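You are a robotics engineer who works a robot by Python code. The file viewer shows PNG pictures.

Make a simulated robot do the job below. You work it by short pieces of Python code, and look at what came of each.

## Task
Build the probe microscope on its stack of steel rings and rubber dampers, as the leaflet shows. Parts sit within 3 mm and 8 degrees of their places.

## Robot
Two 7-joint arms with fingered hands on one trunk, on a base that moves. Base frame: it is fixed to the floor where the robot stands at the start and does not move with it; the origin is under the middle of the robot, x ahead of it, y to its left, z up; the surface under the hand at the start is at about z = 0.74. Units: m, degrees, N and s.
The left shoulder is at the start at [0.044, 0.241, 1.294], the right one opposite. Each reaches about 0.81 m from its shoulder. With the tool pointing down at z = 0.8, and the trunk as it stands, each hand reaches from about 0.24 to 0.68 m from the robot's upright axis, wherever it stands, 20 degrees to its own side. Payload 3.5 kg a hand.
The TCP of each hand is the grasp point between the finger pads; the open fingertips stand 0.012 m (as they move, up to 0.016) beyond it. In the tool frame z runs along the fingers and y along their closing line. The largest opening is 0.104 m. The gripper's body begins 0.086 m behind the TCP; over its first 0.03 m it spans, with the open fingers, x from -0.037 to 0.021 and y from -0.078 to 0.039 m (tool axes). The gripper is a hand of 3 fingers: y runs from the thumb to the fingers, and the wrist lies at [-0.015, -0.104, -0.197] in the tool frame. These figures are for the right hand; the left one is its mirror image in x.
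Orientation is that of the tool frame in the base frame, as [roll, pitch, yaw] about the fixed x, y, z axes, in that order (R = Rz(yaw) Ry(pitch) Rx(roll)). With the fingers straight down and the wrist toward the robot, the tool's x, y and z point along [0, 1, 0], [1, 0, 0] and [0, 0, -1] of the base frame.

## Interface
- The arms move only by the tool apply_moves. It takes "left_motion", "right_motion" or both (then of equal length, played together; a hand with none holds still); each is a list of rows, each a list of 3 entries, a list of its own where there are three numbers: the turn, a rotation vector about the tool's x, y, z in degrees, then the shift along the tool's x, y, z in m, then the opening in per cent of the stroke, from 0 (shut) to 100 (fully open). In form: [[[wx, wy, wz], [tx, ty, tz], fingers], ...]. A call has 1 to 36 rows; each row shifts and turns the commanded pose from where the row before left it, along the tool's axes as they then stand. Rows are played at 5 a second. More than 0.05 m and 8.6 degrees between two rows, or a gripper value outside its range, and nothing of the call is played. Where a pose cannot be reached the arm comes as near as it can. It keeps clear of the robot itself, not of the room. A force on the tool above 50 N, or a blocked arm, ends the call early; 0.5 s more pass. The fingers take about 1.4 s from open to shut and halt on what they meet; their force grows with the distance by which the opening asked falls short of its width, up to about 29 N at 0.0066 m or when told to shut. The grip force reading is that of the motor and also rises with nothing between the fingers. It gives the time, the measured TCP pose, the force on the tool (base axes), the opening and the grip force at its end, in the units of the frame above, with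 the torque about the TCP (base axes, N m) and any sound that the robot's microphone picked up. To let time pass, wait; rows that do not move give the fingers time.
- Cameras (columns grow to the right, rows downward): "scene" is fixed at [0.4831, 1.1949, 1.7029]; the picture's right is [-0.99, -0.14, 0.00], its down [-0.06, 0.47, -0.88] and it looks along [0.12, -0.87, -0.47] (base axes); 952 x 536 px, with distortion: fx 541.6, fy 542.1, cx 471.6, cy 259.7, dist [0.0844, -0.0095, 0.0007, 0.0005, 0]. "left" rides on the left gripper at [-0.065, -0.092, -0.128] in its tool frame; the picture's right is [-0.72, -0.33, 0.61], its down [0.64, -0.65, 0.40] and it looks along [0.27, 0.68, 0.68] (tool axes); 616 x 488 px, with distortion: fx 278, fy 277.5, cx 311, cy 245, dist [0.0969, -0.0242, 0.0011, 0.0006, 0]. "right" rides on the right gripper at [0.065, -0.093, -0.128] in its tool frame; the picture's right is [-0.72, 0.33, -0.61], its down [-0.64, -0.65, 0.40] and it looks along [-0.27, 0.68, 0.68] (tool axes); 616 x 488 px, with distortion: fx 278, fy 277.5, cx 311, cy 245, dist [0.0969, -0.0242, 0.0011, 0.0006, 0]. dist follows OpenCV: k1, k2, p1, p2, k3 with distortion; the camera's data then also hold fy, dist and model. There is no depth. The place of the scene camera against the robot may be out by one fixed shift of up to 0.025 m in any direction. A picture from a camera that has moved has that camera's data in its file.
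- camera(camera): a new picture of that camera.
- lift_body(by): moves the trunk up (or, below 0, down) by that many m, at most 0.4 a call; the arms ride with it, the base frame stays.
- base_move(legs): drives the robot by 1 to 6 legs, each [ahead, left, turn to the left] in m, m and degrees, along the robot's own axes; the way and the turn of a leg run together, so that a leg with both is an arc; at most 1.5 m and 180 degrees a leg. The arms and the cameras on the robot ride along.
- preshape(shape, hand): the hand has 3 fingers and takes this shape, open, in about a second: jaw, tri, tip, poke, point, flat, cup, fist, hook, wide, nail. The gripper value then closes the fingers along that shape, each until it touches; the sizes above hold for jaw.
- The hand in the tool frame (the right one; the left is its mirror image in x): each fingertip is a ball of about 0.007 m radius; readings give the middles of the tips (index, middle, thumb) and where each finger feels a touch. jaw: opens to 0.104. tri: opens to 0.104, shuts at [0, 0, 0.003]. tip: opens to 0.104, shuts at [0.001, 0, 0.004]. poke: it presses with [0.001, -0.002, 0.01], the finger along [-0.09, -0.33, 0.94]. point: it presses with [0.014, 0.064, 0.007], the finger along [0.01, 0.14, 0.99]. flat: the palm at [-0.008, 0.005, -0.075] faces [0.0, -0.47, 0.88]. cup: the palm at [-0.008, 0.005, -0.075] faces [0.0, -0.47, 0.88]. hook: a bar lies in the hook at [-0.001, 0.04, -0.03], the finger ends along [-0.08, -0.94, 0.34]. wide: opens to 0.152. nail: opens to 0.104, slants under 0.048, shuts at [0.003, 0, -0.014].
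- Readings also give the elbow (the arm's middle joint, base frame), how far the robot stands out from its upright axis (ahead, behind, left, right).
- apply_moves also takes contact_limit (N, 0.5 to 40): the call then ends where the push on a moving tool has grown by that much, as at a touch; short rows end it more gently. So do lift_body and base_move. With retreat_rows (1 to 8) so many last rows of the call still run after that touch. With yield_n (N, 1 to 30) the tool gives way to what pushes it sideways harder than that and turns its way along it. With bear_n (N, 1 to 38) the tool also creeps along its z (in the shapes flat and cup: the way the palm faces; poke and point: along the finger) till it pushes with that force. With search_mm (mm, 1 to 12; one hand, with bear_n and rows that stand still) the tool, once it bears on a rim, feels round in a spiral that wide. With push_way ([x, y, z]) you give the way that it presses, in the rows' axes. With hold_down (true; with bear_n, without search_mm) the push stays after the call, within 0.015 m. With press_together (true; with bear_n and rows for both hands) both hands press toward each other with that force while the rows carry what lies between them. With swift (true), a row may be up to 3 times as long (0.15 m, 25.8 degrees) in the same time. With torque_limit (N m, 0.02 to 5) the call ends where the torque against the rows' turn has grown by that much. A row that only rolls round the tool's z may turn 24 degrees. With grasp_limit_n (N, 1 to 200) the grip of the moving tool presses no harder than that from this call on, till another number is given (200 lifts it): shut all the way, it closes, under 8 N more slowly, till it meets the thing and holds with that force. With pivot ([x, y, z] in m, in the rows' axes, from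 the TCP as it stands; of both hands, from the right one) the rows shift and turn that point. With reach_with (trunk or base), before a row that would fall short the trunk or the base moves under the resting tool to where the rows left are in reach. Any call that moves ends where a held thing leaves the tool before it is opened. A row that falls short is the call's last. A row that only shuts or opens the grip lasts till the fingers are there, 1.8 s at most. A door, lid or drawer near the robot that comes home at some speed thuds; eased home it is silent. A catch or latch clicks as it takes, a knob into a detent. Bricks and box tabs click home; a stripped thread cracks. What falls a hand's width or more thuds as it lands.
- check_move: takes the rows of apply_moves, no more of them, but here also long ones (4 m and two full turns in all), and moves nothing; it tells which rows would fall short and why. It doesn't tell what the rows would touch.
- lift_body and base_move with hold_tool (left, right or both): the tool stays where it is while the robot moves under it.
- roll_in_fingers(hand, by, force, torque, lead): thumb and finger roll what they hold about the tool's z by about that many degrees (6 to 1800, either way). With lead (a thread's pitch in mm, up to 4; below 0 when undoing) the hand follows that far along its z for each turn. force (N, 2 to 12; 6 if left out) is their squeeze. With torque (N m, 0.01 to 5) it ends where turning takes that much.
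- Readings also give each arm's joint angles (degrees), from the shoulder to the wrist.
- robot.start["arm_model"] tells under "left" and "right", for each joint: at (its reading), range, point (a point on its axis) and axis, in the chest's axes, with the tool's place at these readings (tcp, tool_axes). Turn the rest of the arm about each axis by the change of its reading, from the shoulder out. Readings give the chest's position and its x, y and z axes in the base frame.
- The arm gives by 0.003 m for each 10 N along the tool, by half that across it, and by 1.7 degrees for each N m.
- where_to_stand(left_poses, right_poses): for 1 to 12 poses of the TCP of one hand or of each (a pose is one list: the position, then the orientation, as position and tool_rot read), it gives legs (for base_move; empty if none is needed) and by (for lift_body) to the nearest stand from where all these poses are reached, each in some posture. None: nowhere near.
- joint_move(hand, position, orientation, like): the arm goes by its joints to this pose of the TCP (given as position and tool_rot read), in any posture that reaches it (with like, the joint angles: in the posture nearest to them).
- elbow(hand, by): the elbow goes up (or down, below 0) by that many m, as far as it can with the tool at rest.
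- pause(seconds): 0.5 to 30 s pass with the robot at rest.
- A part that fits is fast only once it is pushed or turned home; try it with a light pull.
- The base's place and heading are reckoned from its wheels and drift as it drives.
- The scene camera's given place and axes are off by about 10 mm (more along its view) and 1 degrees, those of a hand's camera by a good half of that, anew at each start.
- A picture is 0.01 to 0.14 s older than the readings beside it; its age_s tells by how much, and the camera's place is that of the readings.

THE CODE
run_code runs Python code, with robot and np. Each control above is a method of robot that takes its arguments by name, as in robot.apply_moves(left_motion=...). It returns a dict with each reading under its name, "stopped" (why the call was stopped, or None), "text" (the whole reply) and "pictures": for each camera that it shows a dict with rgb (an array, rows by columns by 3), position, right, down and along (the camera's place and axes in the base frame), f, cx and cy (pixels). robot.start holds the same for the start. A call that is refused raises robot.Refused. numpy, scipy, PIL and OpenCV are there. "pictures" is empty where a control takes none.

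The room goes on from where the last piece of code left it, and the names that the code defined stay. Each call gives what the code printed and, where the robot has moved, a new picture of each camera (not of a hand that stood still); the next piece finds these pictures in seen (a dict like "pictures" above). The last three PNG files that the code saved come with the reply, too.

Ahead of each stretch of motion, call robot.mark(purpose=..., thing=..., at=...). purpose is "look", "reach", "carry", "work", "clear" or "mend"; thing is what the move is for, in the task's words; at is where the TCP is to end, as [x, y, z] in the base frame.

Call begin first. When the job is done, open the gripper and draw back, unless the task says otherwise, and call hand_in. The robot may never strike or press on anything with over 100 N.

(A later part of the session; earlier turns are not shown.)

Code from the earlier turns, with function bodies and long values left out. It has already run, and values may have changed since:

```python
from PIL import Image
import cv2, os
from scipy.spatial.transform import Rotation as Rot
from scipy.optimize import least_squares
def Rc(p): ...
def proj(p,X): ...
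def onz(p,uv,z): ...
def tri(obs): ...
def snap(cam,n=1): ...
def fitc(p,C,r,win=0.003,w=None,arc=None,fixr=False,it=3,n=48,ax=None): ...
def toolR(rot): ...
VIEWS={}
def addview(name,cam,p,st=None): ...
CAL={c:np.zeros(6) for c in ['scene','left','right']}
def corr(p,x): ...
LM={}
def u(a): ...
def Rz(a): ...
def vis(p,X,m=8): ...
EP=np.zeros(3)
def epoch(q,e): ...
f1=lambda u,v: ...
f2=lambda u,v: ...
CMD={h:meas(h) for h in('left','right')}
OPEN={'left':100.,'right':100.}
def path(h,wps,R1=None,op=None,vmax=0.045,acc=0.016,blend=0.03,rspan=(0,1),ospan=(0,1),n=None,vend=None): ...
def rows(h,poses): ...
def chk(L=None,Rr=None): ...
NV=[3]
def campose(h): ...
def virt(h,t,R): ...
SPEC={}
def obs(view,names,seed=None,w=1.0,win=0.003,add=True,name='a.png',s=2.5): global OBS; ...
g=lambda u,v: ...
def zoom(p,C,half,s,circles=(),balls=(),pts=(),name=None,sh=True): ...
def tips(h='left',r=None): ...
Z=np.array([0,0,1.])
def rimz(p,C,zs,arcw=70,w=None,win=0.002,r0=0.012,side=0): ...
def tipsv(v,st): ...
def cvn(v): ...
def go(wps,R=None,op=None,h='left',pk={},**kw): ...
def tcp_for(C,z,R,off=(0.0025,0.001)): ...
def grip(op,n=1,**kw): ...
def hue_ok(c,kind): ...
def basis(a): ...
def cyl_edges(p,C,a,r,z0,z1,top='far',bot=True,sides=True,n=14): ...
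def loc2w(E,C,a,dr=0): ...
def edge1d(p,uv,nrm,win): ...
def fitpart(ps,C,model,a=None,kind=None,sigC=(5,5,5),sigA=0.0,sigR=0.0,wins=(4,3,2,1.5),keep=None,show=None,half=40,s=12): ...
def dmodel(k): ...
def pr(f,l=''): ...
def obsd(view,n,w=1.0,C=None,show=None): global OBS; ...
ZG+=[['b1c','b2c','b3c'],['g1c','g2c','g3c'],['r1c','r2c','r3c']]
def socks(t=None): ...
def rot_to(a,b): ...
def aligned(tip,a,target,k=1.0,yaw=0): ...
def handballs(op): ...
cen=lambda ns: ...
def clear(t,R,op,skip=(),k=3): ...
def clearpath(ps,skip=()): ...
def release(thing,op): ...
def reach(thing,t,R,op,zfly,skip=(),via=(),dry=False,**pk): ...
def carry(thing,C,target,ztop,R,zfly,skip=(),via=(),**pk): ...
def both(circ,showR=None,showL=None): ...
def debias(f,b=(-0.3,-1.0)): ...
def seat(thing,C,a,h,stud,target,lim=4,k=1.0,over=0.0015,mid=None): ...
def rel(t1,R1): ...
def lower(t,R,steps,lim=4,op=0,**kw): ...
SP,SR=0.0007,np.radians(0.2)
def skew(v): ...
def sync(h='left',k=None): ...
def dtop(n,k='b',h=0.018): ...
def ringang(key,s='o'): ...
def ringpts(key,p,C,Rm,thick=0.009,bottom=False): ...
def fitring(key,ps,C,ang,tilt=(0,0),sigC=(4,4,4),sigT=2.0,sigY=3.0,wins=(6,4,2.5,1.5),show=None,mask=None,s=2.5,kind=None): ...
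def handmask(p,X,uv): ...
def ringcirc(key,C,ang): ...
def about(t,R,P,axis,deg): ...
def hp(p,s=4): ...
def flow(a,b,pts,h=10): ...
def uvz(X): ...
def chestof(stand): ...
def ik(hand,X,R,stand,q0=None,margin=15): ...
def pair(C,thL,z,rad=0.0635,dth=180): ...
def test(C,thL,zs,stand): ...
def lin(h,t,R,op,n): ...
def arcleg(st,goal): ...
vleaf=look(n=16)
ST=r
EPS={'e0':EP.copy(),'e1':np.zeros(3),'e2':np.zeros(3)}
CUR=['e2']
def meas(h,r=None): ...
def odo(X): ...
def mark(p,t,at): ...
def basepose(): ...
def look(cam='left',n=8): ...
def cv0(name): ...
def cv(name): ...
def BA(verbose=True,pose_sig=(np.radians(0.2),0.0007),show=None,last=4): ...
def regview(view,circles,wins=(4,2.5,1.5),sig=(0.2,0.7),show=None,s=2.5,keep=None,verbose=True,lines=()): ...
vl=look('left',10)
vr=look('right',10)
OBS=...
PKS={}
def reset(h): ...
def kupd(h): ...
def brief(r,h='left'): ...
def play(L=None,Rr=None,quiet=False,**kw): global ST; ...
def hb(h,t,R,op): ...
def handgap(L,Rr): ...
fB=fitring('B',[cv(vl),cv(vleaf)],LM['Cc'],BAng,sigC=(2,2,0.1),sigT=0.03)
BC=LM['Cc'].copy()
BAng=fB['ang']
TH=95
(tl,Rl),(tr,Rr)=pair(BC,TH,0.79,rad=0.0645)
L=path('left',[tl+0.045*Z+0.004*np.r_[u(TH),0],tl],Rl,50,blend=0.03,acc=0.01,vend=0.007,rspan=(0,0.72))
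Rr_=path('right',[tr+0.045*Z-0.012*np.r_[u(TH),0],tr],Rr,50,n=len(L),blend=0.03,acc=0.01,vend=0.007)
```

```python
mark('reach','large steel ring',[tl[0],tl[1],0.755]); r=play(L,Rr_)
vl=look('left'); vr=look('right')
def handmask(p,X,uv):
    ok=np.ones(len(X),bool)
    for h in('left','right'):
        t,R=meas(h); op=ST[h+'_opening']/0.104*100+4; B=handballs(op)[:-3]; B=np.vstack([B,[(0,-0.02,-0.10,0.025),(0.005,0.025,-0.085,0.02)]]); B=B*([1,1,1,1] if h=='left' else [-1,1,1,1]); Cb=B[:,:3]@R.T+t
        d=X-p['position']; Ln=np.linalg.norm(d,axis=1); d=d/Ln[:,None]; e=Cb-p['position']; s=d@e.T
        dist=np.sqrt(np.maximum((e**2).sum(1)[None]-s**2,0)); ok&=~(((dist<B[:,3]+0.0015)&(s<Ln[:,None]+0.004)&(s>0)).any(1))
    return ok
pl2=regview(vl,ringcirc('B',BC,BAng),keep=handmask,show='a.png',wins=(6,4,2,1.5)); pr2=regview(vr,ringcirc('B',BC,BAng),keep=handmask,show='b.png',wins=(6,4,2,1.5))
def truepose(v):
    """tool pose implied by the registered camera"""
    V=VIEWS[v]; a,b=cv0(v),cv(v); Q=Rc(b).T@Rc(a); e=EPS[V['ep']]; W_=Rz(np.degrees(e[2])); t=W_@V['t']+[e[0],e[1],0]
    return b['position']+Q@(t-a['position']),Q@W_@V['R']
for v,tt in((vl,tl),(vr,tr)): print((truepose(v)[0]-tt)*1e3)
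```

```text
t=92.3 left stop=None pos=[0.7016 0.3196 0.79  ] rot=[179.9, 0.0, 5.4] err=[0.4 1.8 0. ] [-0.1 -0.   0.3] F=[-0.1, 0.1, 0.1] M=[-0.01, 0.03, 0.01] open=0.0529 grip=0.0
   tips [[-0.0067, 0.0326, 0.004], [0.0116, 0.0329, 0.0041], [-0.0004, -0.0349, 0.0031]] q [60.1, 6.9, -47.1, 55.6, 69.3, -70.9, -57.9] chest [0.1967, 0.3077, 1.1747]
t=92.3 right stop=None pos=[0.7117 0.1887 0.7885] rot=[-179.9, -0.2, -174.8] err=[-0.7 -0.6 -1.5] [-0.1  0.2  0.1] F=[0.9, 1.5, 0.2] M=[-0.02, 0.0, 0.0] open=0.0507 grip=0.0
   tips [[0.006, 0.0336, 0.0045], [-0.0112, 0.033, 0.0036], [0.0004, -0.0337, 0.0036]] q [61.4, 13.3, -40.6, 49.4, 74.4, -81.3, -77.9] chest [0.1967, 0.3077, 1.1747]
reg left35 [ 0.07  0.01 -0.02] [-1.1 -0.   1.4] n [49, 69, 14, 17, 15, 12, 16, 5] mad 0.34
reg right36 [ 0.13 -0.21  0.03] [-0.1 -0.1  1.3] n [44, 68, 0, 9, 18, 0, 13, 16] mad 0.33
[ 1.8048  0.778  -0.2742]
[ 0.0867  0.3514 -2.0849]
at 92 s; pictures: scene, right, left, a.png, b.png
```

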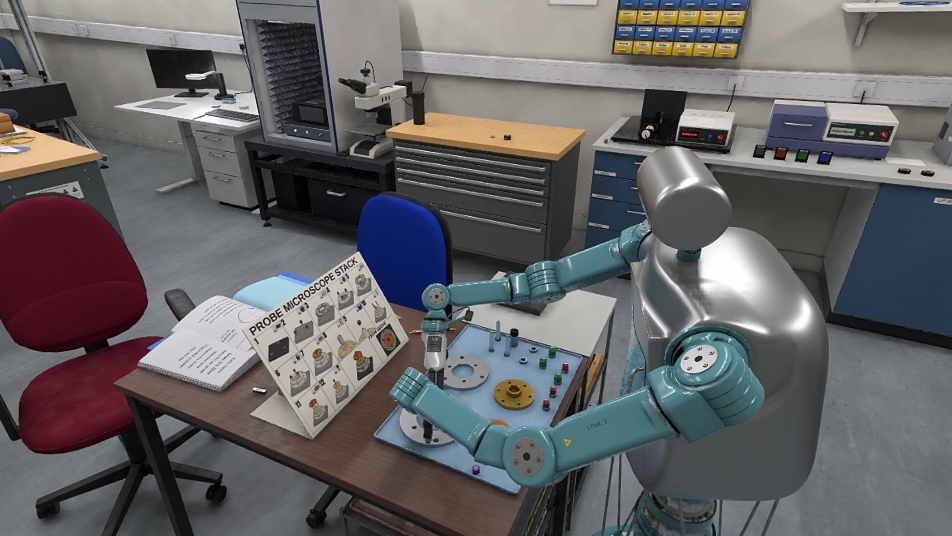

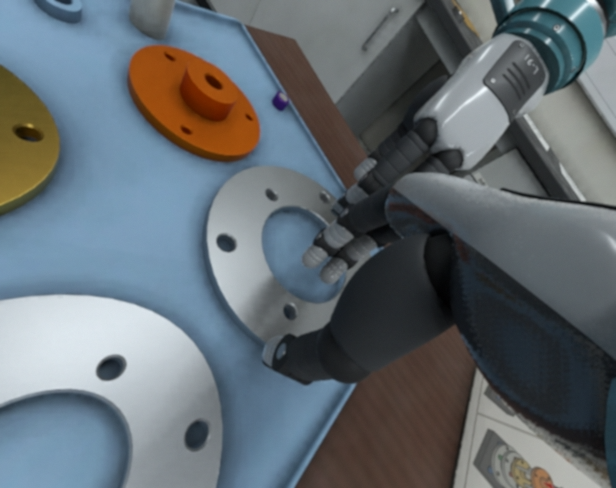

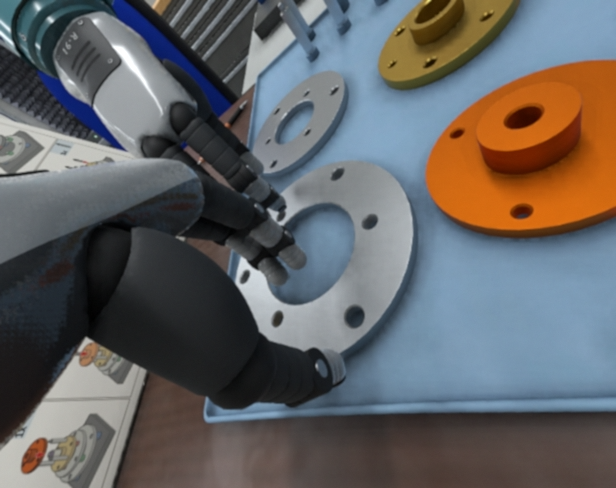

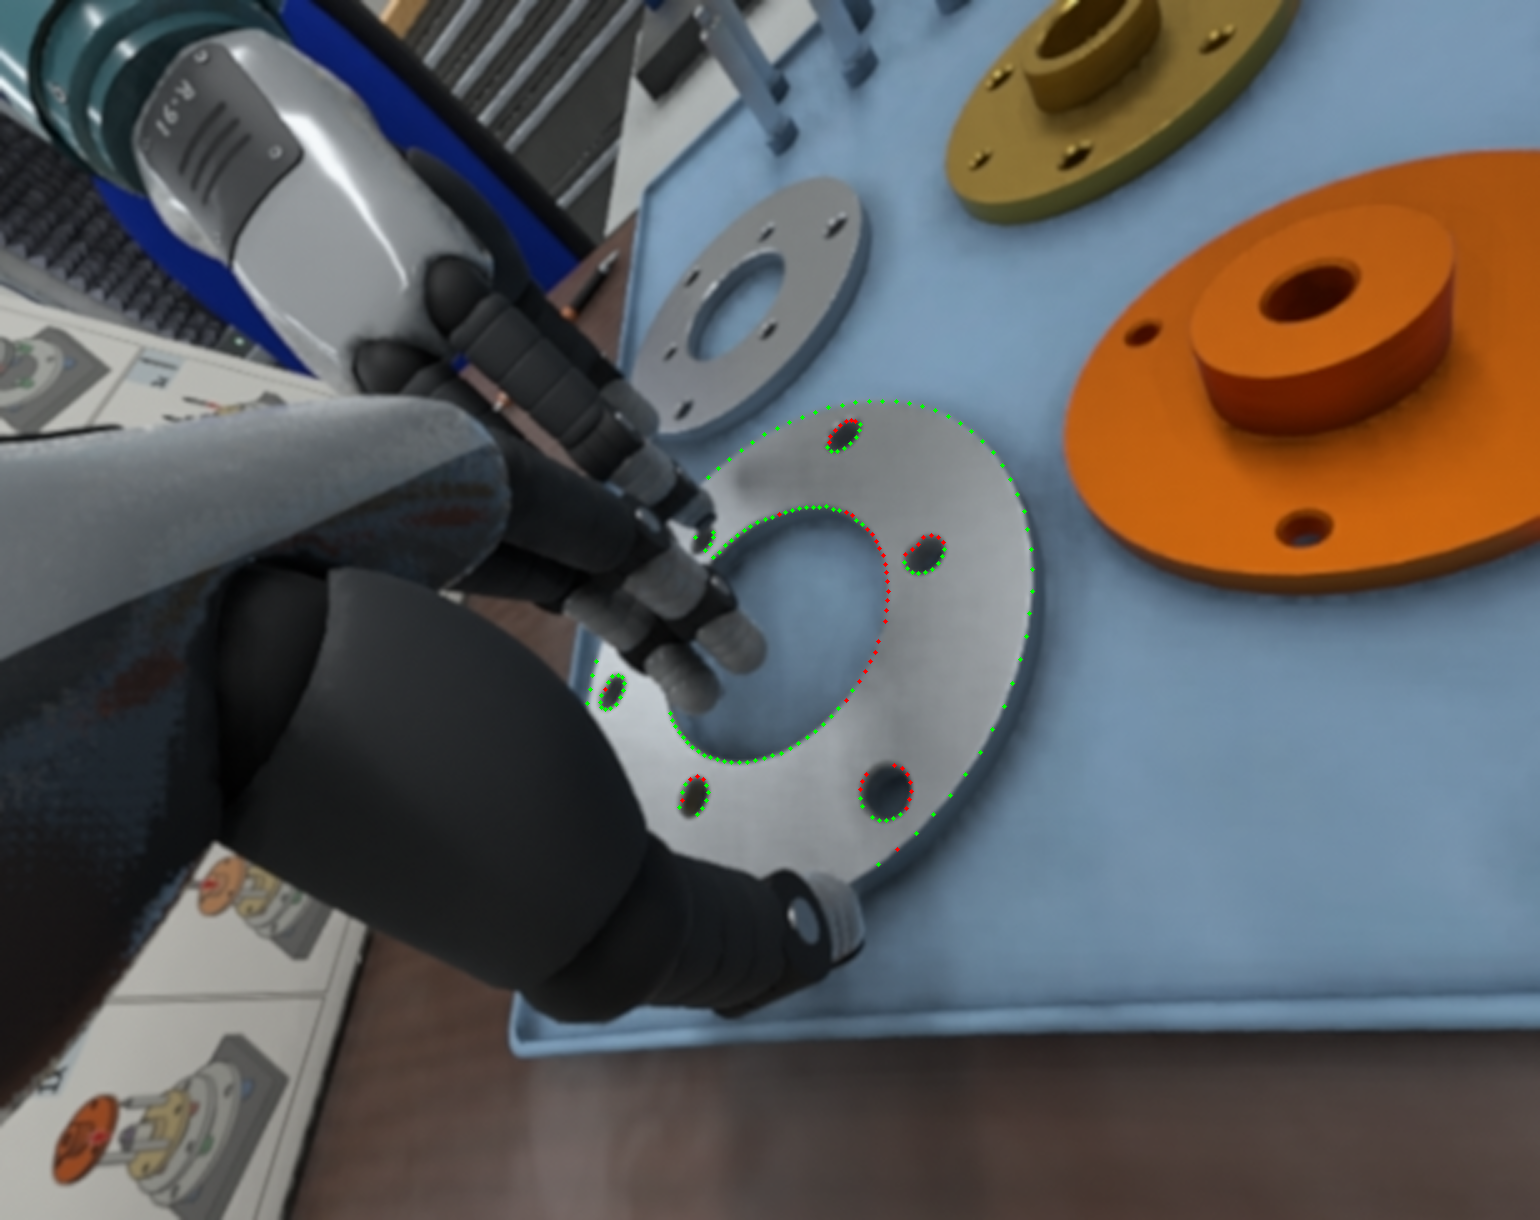

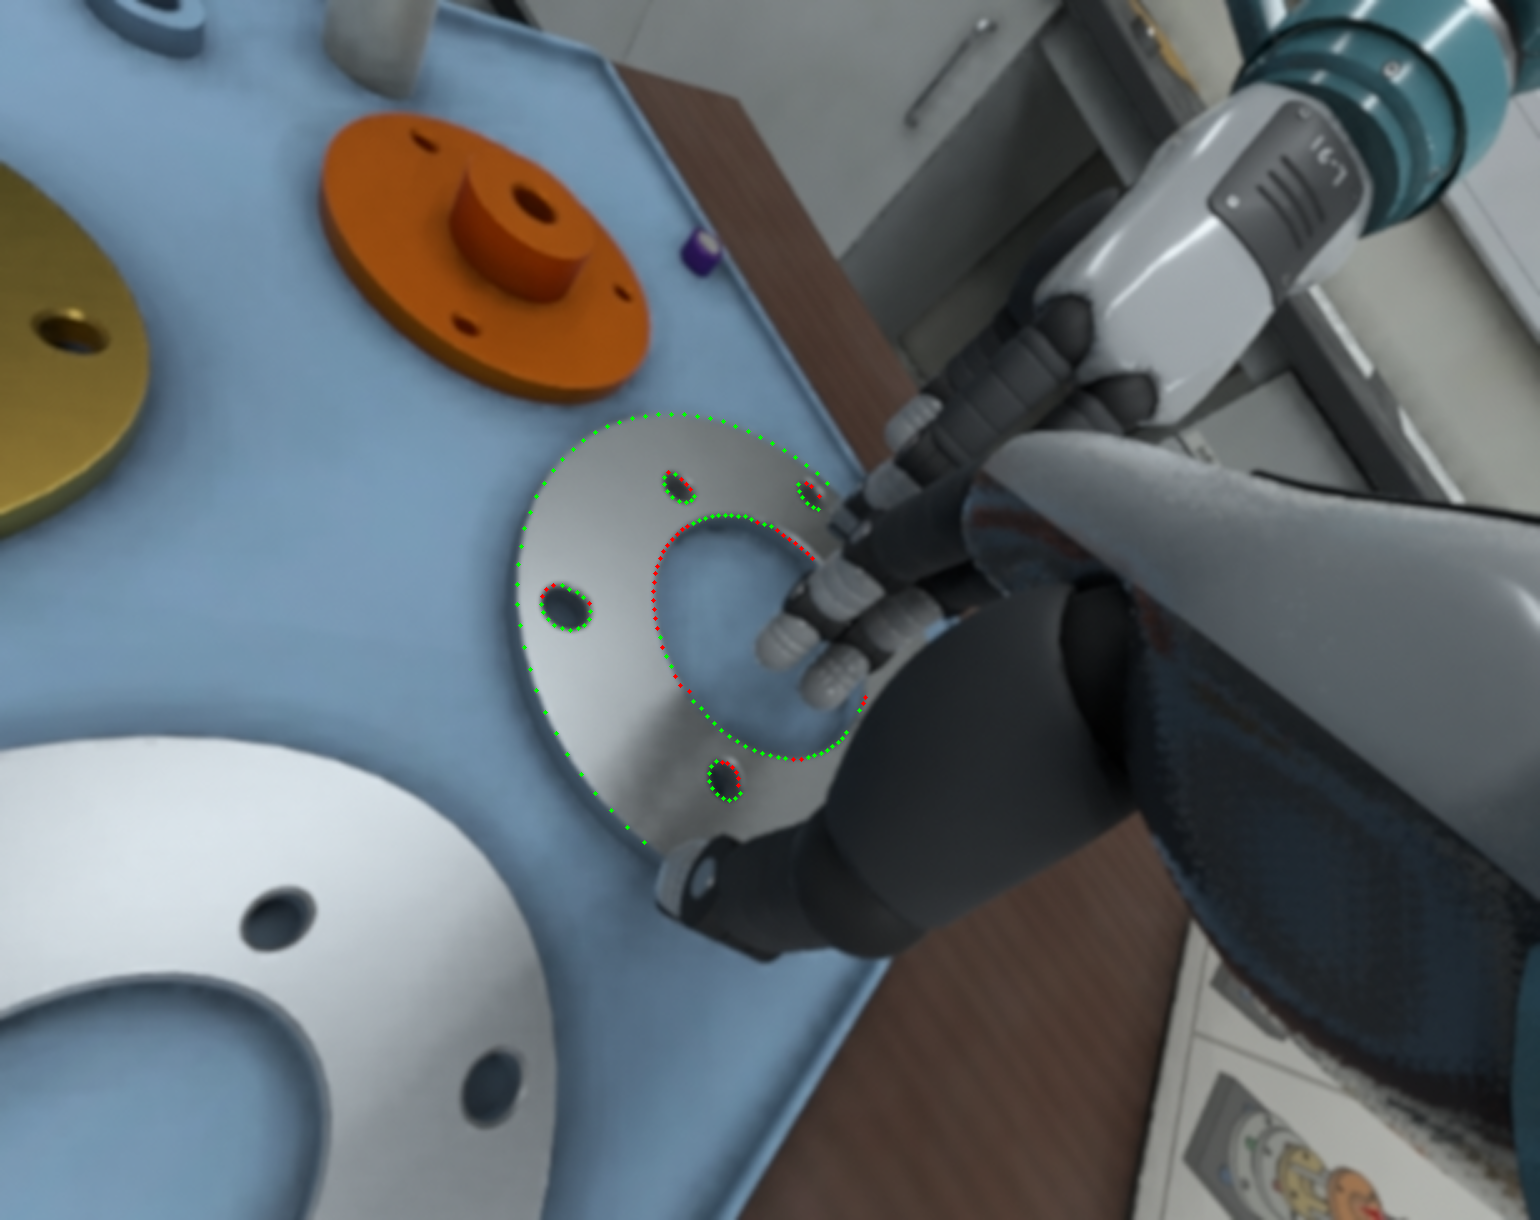

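```python
for v,h in((vl,'left'),(vr,'right')):
    tt=truepose(v)[0]; CMD[h]=(0.3*CMD[h][0]+0.7*tt,CMD[h][1]); PKS[h][:3,:3]=np.eye(3)*0.0004**2; PKS[h][:3,3:]=0; PKS[h][3:,:3]=0
PIT=Rot.from_euler('x',-1.2,degrees=True).as_matrix()
(tl,Rl),(tr,Rr)=pair(BC,TH,0.7565,rad=0.0637); Rl=Rl@PIT; Rr=Rr@PIT
dz=[0.027,0.018,0.011,0.007]
r=play([(tl+Z*d,Rl,50) for d in dz],[(tr+Z*d,Rr,50) for d in dz],quiet=True)
dz=[0.005,0.003,0.0015,0,-0.001]
r=play([(tl+Z*d,Rl,50) for d in dz],[(tr+Z*d,Rr,50) for d in dz],contact_limit=4)
```

```text
t=95.2 left stop=stopped in row 5 (left hand): the force on the tool changed by as much as was asked; the commanded pose now lies on the row's line, as far along as the tool got pos=[0.6998 0.3165 0.7574] rot=[178.9, 0.0, 5.3] err=[-1.4 -0.5  1.9] [0.1 0.  0.2] F=[-0.8, 0.0, 0.3] M=[0.03, 0.04, 0.0] open=0.0529 grip=0.0
   tips [[-0.0067, 0.0326, 0.004], [0.0116, 0.0329, 0.0041], [-0.0004, -0.0349, 0.0031]] q [58.5, 4.8, -46.6, 49.4, 69.8, -67.1, -63.6] chest [0.1967, 0.3077, 1.1747]
   > left_touch: [-, -, [-0.0037, -0.0392, 0.0124]]
t=95.2 right stop=stopped in row 5 (left hand): the force on the tool changed by as much as was asked; the commanded pose now lies on the row's line, as far along as the tool got pos=[0.711  0.1899 0.758 ] rot=[178.8, -0.1, -174.9] err=[-1.4 -0.2  2.5] [-0.   0.1 -0. ] F=[-0.2, 1.0, 0.5] M=[0.02, -0.01, -0.01] open=0.0509 grip=0.0
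   tips [[0.006, 0.0336, 0.0045], [-0.0112, 0.033, 0.0036], [0.0004, -0.0337, 0.0036]] q [61.0, 10.8, -39.9, 40.9, 75.0, -78.2, -84.7] chest [0.1967, 0.3077, 1.1747]
at 95 s; pictures: scene, right, left
```

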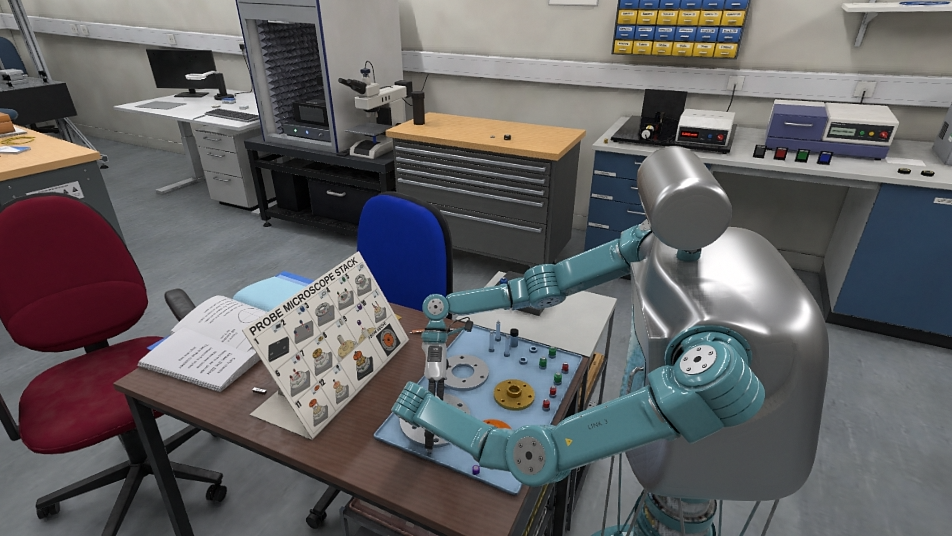

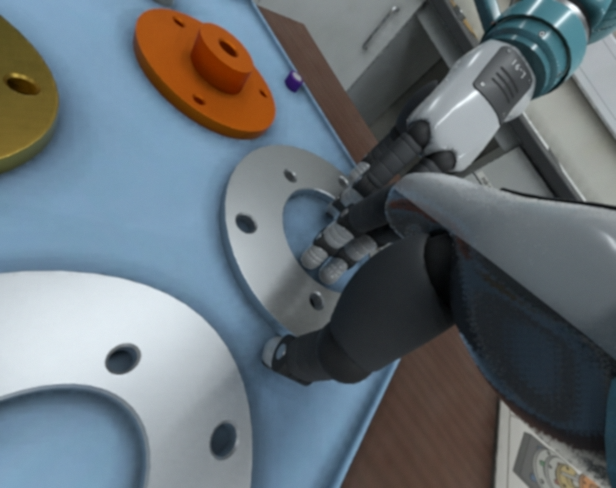

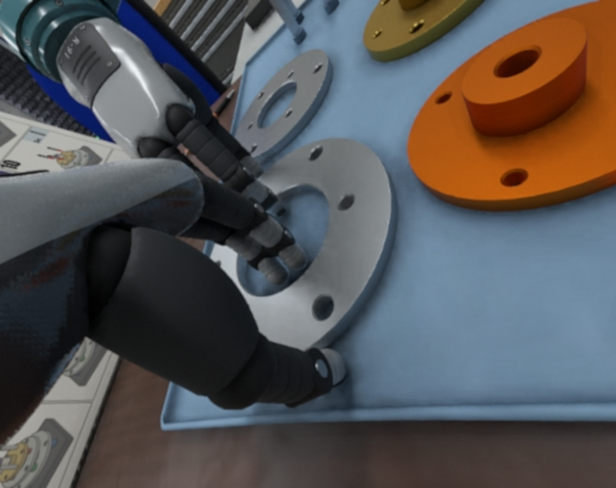

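```python
PIT=Rot.from_euler('x',0.8,degrees=True).as_matrix()
(tl,Rl),(tr,Rr)=pair(BC,TH,0.7565,rad=0.0645); Rl=Rl@PIT; Rr=Rr@PIT
mark('reach','large steel ring',tl)
r=play([(tl,Rl,50)],[(tr,Rr,50)],quiet=True)
r=play([(*CMD['left'],0)]*4,[(*CMD['right'],0)]*4,bear_n=6,grasp_limit_n=18)
```

```text
t=97.8 left stop=None pos=[0.7025 0.3169 0.757 ] rot=[-179.6, 0.2, 4.9] err=[ 0.8 -0.7  0.4] [-0.3  0.1 -0.2] F=[-2.1, -1.7, 6.4] M=[-0.11, 0.03, -0.09] open=0.0349 grip=18.2
   tips [[-0.006, 0.0252, 0.0042], [0.0108, 0.026, 0.0039], [-0.0002, -0.0244, 0.0022]] q [59.6, 3.7, -47.2, 47.1, 69.3, -67.6, -63.9] chest [0.196, 0.3089, 1.1747]
   > left_mean force: [-1.08, -0.91, 5.67]
   > left_touch: [[-0.0072, 0.0209, 0.0051], [0.0114, 0.0237, 0.0068], [-0.0004, -0.0209, 0.0034]]
t=97.8 right stop=None pos=[0.7125 0.1902 0.7566] rot=[-179.7, 0.0, -174.9] err=[-0.   0.8 -0.1] [ 0.5  0.  -0. ] F=[0.6, 1.4, 5.2] M=[0.12, 0.06, 0.03] open=0.0353 grip=17.6
   tips [[0.0067, 0.0226, 0.0042], [-0.0107, 0.0261, 0.0038], [0.0005, -0.0248, 0.0028]] q [61.7, 10.1, -40.6, 40.0, 73.8, -77.9, -84.3] chest [0.196, 0.3089, 1.1747]
   > right_mean force: [-0.09, 0.69, 5.15]
   > right_touch: [[0.0066, 0.021, 0.0056], [-0.0118, 0.0219, 0.0042], [0.0002, -0.0201, 0.002]]
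at 98 s; pictures: scene, right, left
```

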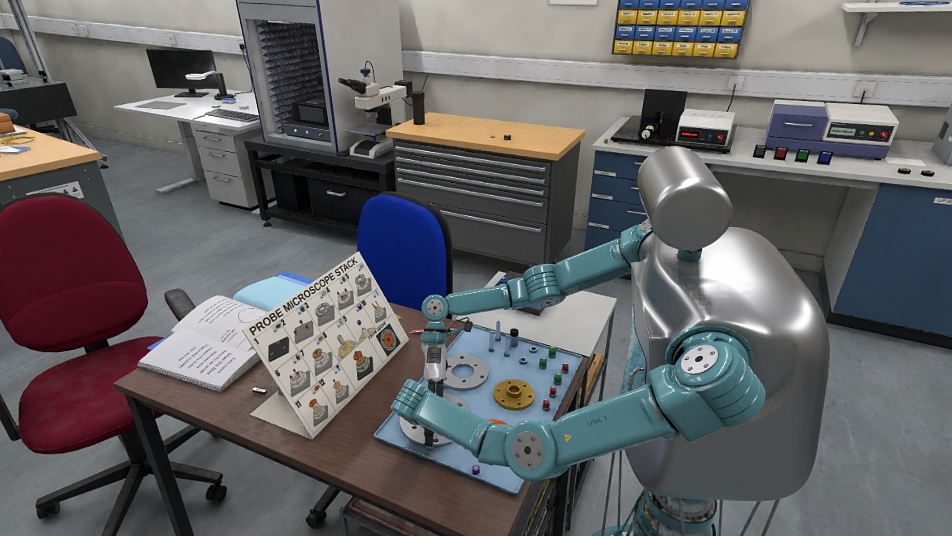

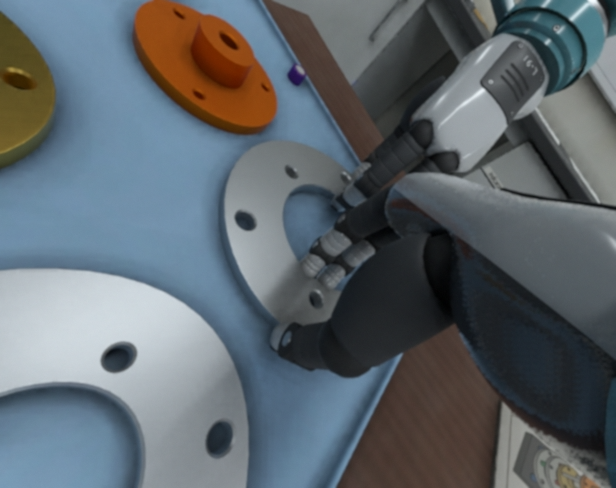

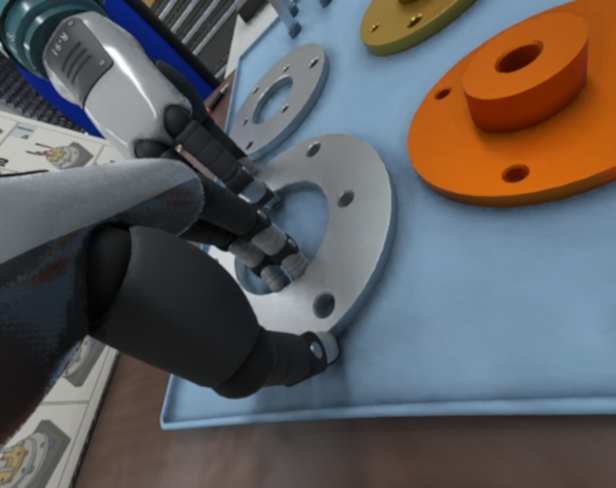

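```python
def rigid(steps,P,op=0,**kw):
    """steps: list of (shift, rotvec in deg) about the point P, from the present commanded poses"""
    out={}
    for h in('left','right'):
        t,R=CMD[h]; out[h]=[]
        for d,w in steps:
            Q=Rot.from_rotvec(np.radians(np.array(w,float))).as_matrix(); out[h].append((P+Q@(t-P)+np.array(d,float),Q@R,op))
    return play(out['left'],out['right'],**kw)
O3_=np.zeros(3); mark('carry','large steel ring',tl+np.r_[0.03*u(167),0.005])
G0={h:meas(h) for h in('left','right')}
r=rigid([(Z*d,O3_) for d in(0.002,0.005,0.008,0.009,0.009)],BC)
vl=look('left',4); vr=look('right',4)
OC=LM['Oc']*[1,1,0]+[0,0,0.7544]
def traycirc(): return ringcirc('S',*ringang('S'))+[(OC,0.0505,0,0.7)]+[(LM[n],0.004,-1,1) for n in('O1','O2','O3')]+[(ringang('Y')[0],0.052,0,0.7)]
def notring(p,X,uv): return handmask(p,X,uv)
pL=regview(vl,traycirc(),keep=handmask,wins=(6,4,2,1.5)); pR=regview(vr,traycirc(),keep=handmask,wins=(6,4,2,1.5))
f=fitring('B',[pL,pR],BC+0.004*Z,BAng,sigC=(2,2,3),mask=handmask,show='a.png')
```

```text
t=99.0 left stop=None pos=[0.7007 0.3176 0.7599] rot=[-179.2, 0.2, 4.9] err=[-1.7  0.7 -6.1] [ 0.1  0.1 -0.2] F=[0.2, -4.1, -5.5] M=[-0.12, -0.04, -0.02] open=0.034 grip=18.3
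   tips [[-0.0054, 0.0241, 0.0048], [0.0114, 0.0266, 0.0041], [-0.0002, -0.0244, 0.0022]] q [59.5, 4.2, -47.4, 48.6, 68.8, -68.3, -62.6] chest [0.198, 0.308, 1.1741]
   > left_touch: [[-0.0059, 0.0206, 0.0035], [0.0128, 0.0228, 0.0036], [-0.0004, -0.0205, 0.0039]]
t=99.0 right stop=None pos=[0.7128 0.1893 0.7587] rot=[-179.2, -0.1, -175.0] err=[ 0.3 -0.8 -6.9] [-0.1  0.1 -0.1] F=[0.3, 2.9, -6.9] M=[0.0, 0.01, 0.0] open=0.0344 grip=17.8
   tips [[0.0047, 0.0243, 0.0036], [-0.0109, 0.0268, 0.0041], [0.0005, -0.0248, 0.0028]] q [61.3, 10.8, -40.7, 42.2, 73.5, -78.5, -82.8] chest [0.198, 0.308, 1.1741]
   > right_touch: [[0.0056, 0.0203, 0.0042], [-0.0121, 0.0227, 0.0043], [0.0003, -0.0199, 0.0031]]
reg left37 [-0.05  0.02 -0.15] [-0.5  0.5  0.2] n [69, 49, 10, 11, 11, 11, 9, 12, 40, 8, 12, 0, 36] mad 0.26
reg right38 [-0.17 -0.25 -0.13] [-1.5 -0.4  1.8] n [29, 13, 17, 0, 17, 0, 64, 7, 12, 11, 23] mad 0.31
ring B [0.7089 0.2539 0.7557] ang -16.47 tilt [0.59 0.68] dr [0.16 0.73 0.53 0.18] n [120, 100] mad [0.24, 0.17] sd [0.04 0.04 0.06] [0.07 0.04 0.04]
at 99 s; pictures: scene, right, a.png
```

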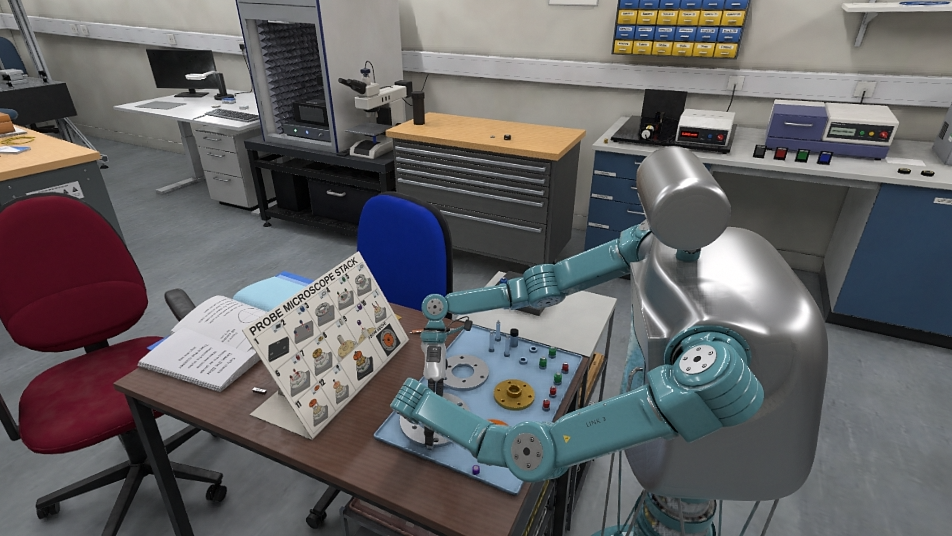

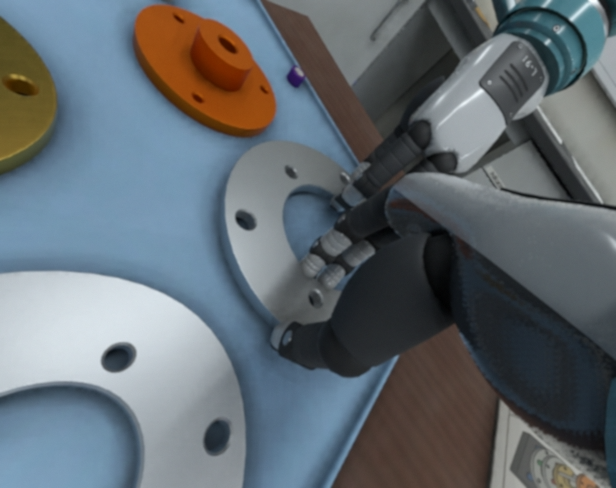

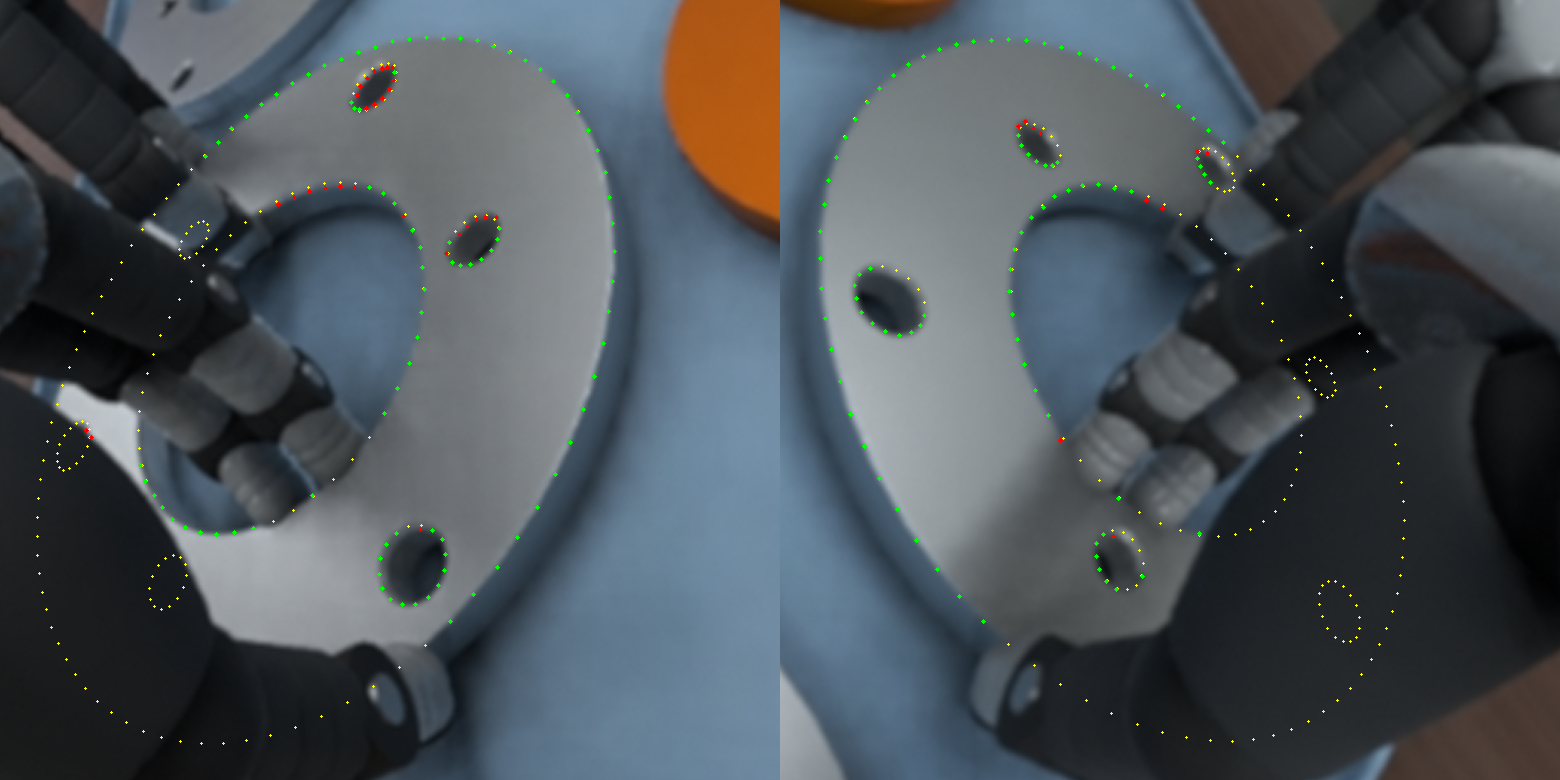

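```python
for h,sg in(('left',-1),('right',1)):
    t,R=CMD[h]; CMD[h]=(t,R)
def rigid(steps,P,op=0,squeeze=0.0,**kw):
    out={}; ax=CMD['left'][0]-CMD['right'][0]; ax/=np.linalg.norm(ax)
    for h,sg in(('left',-1),('right',1)):
        t,R=CMD[h]; t=t+sg*ax*squeeze; out[h]=[]
        for d,w in steps:
            Q=Rot.from_rotvec(np.radians(np.array(w,float))).as_matrix(); out[h].append((P+Q@(t-P)+np.array(d,float),Q@R,op))
    return play(out['left'],out['right'],**kw)
w=np.r_[3.0*u(77),0]+[0.5,0,0]; D=np.r_[u(167),0]; P=f['C']-0.0045*Z
steps=[(Z*0.002,w*0.3),(Z*0.0045+D*0.001,w*0.7),(Z*0.0062+D*0.004,w),(Z*0.0066+D*0.010,w),(Z*0.0066+D*0.018,w),(Z*0.0064+D*0.025,w),(Z*0.0055+D*0.030,w),(Z*0.004+D*0.031,w)]
r=rigid(steps,P,squeeze=0.0005)
if not r['stopped']: r=rigid([(-Z*d,O3_) for d in(0.0015,0.003,0.004)],P)
vl=look('left',4); vr=look('right',4)
pL=regview(vl,ringcirc('S',*ringang('S'))+[(ringang('Y')[0],0.052,0,0.7),(LM['Oc'],0.0055,-1,1)],keep=handmask,wins=(6,4,2,1.5)); pR=regview(vr,ringcirc('S',*ringang('S'))+[(ringang('Y')[0],0.052,0,0.7),(LM['Oc'],0.0055,-1,1)],keep=handmask,wins=(6,4,2,1.5))
f=fitring('B',[pL,pR],BC+0.005*Z+D*0.031,BAng,tilt=-3.4*u(167),sigC=(2,2,3),mask=handmask,show='a.png')
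```

```text
t=100.1 left stop=stopped in row 4 (left hand): the held thing left the tool; the commanded pose is now the measured one pos=[0.6998 0.3191 0.7668] rot=[-178.4, 1.9, 4.8] err=[28.8 -4.8  1.2] [-0.4 -1.  -0.3] F=[-0.2, -0.4, 0.3] M=[0.0, -0.01, -0.04] open=0.0149 grip=17.7
   tips [[-0.0048, 0.0087, 0.0011], [0.0105, 0.0107, 0.0004], [-0.0012, -0.0014, -0.0023]] q [61.1, 3.5, -47.3, 47.0, 69.2, -70.5, -62.0] chest [0.1964, 0.3078, 1.1751]
t=100.1 right stop=stopped in row 4 (left hand): the held thing left the tool; the commanded pose is now the measured one pos=[0.7112 0.192  0.7646] rot=[179.7, -1.7, -174.7] err=[28.3 -4.6  3.4] [-0.3 -1.2  0.2] F=[0.0, 2.3, 4.5] M=[0.08, -0.01, 0.0] open=0.0214 grip=18.2
   tips [[0.0056, 0.0078, 0.0014], [-0.0102, 0.0155, 0.0018], [0.0006, -0.0021, -0.0026]] q [62.5, 9.9, -40.1, 39.2, 74.5, -79.9, -83.7] chest [0.1964, 0.3078, 1.1751]
   > right_touch: [-, [-0.0134, 0.0128, 0.0089], -]
reg left39 [ 0.07  0.08 -0.06] [-0.1 -0.9 -0.2] n [70, 49, 10, 10, 11, 12, 9, 11, 44, 9] mad 0.29
reg right40 [-0.29 -0.3  -0.1 ] [-1.7 -0.6  1.7] n [30, 18, 15, 0, 18, 0, 24, 12] mad 0.25
ring B [0.6766 0.2613 0.757 ] ang -15.28 tilt [0.53 2.23] dr [ 0.11 -0.08  0.12 -0.09] n [11, 8] mad [0.25, 0.09] sd [0.17 0.17 0.18] [0.37 0.17 0.18]
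at 101 s; pictures: scene, right, left, a.png
```

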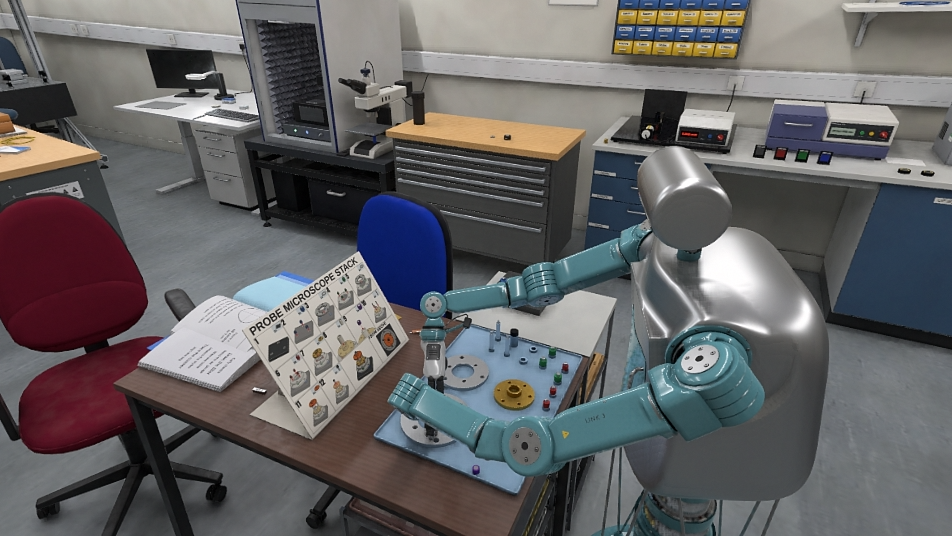

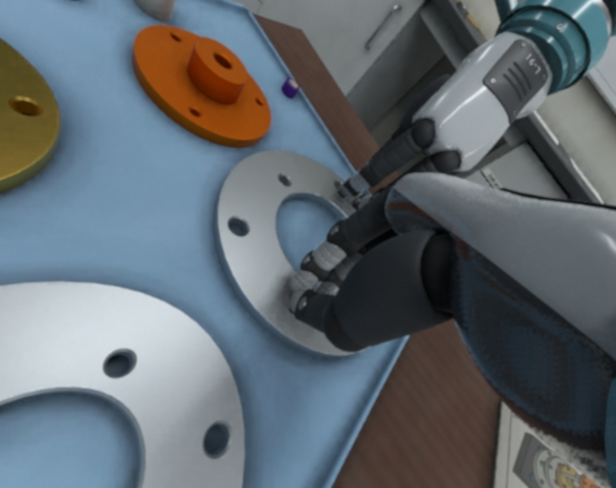

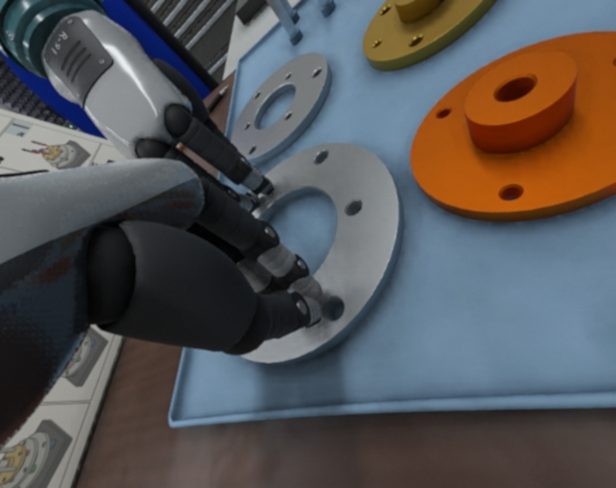

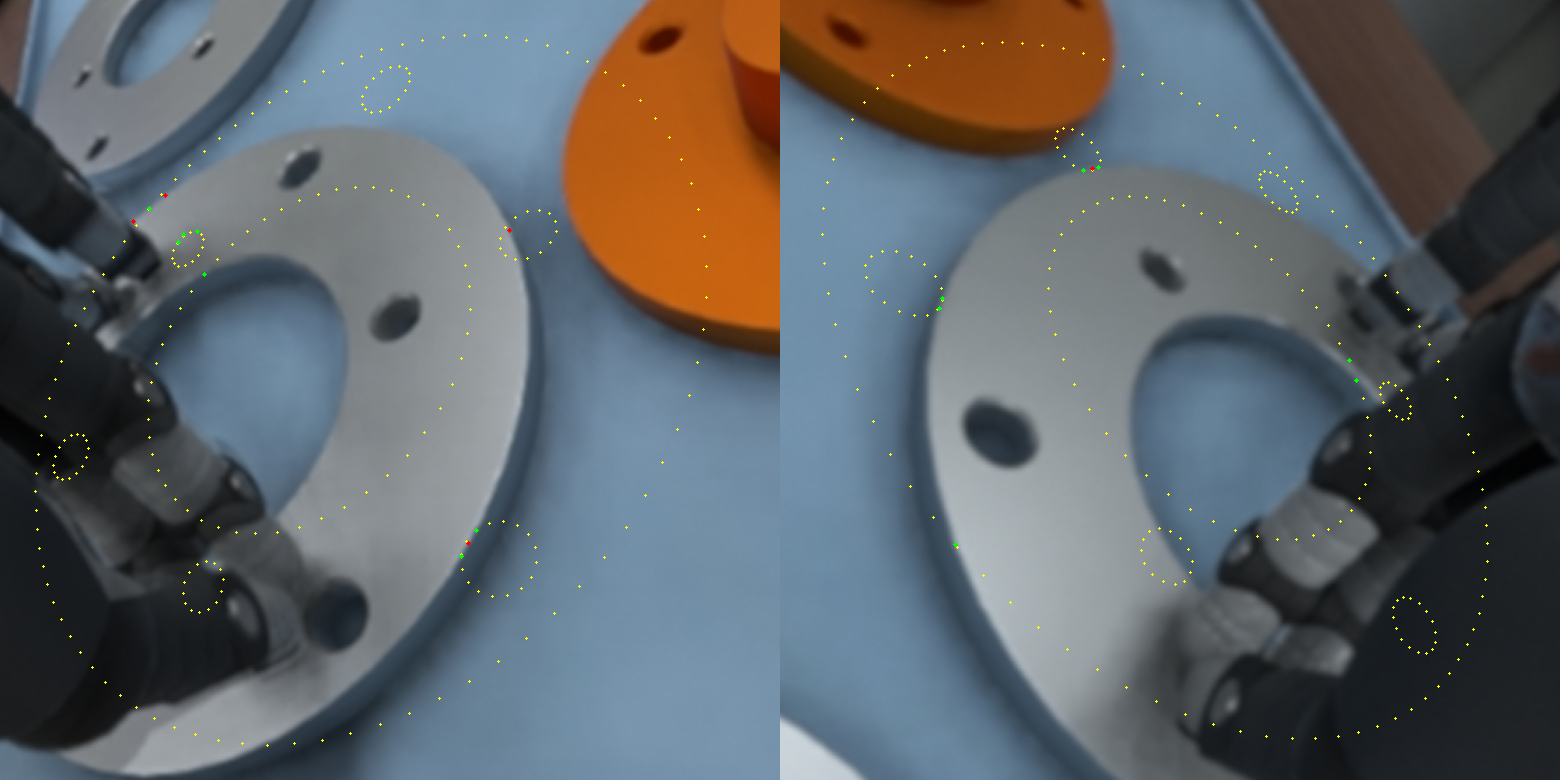

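```python
fB=fitring('B',[pL,pR],BC,BAng,sigC=(5,5,0.2),sigT=0.05,wins=(12,8,4,2.5,1.5),mask=handmask,show='a.png'); print((fB['C']-BC)*1e3)
reset('left'); reset('right'); BC=fB['C'].copy(); BC[2]=0.754; BAng=fB['ang']
(tl,Rl),(tr,Rr)=pair(BC,TH,0.782,rad=0.077); mark('mend','large steel ring',tl)
L=path('left',[CMD['left'][0]+0.008*Z,tl],Rl,20,n=4); Rr_=path('right',[CMD['right'][0]+0.008*Z,tr],Rr,20,n=4); r=play(L,Rr_)
r=robot.preshape(shape='nail',hand='left'); ST=r; OPEN['left']=100; brief(r)
```

```text
ring B [0.7069 0.2538 0.7544] ang -17.09 tilt [-0.   -0.05] dr [0.04 0.69 0.3  0.06] n [102, 105] mad [0.3, 0.29] sd [0.05 0.04 0.06] [0.05 0.03 0.07]
[-1.8656  0.1338  0.3281]
t=102.7 left stop=None pos=[0.6988 0.3296 0.7838] rot=[180.0, 0.0, 5.2] err=[ 0.6 -0.7  1.8] [-0.   0.   0.1] F=[0.5, 0.2, 0.1] M=[0.04, 0.01, -0.02] open=0.0206 grip=0.1
   tips [[-0.0054, 0.018, 0.0048], [0.0102, 0.0169, 0.0034], [0.0005, -0.0179, 0.0028]] q [58.7, 8.1, -46.4, 56.9, 68.9, -71.1, -58.6] chest [0.1967, 0.3075, 1.1749]
t=102.7 right stop=None pos=[0.711  0.174  0.7799] rot=[-179.8, 0.0, -174.9] err=[-0.7 -3.  -2.1] [-0.2 -0.  -0. ] F=[0.0, -0.4, 0.1] M=[-0.01, 0.01, -0.02] open=0.0209 grip=0.1
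   tips [[0.006, 0.0187, 0.0039], [-0.011, 0.0167, 0.0026], [0.0001, -0.0197, 0.0027]] q [60.5, 14.4, -39.4, 48.7, 74.2, -81.5, -80.1] chest [0.1967, 0.3075, 1.1749]
t=103.6 left stop=None pos=[0.6988 0.3294 0.7839] rot=[180.0, 0.0, 5.2] err=[ 0.3 -0.6  1. ] [-0. -0.  0.] F=[-0.1, 0.3, 0.6] M=[0.01, 0.01, -0.01] open=0.095 grip=0.1
   tips [[-0.0009, 0.0549, 0.0049], [0.0093, -0.0044, -0.0459], [-0.0004, -0.0576, 0.0022]] q [58.7, 8.1, -46.4, 56.8, 68.9, -71.1, -58.6] chest [0.1967, 0.3074, 1.1749]
at 104 s; pictures: scene, right, left, a.png
```

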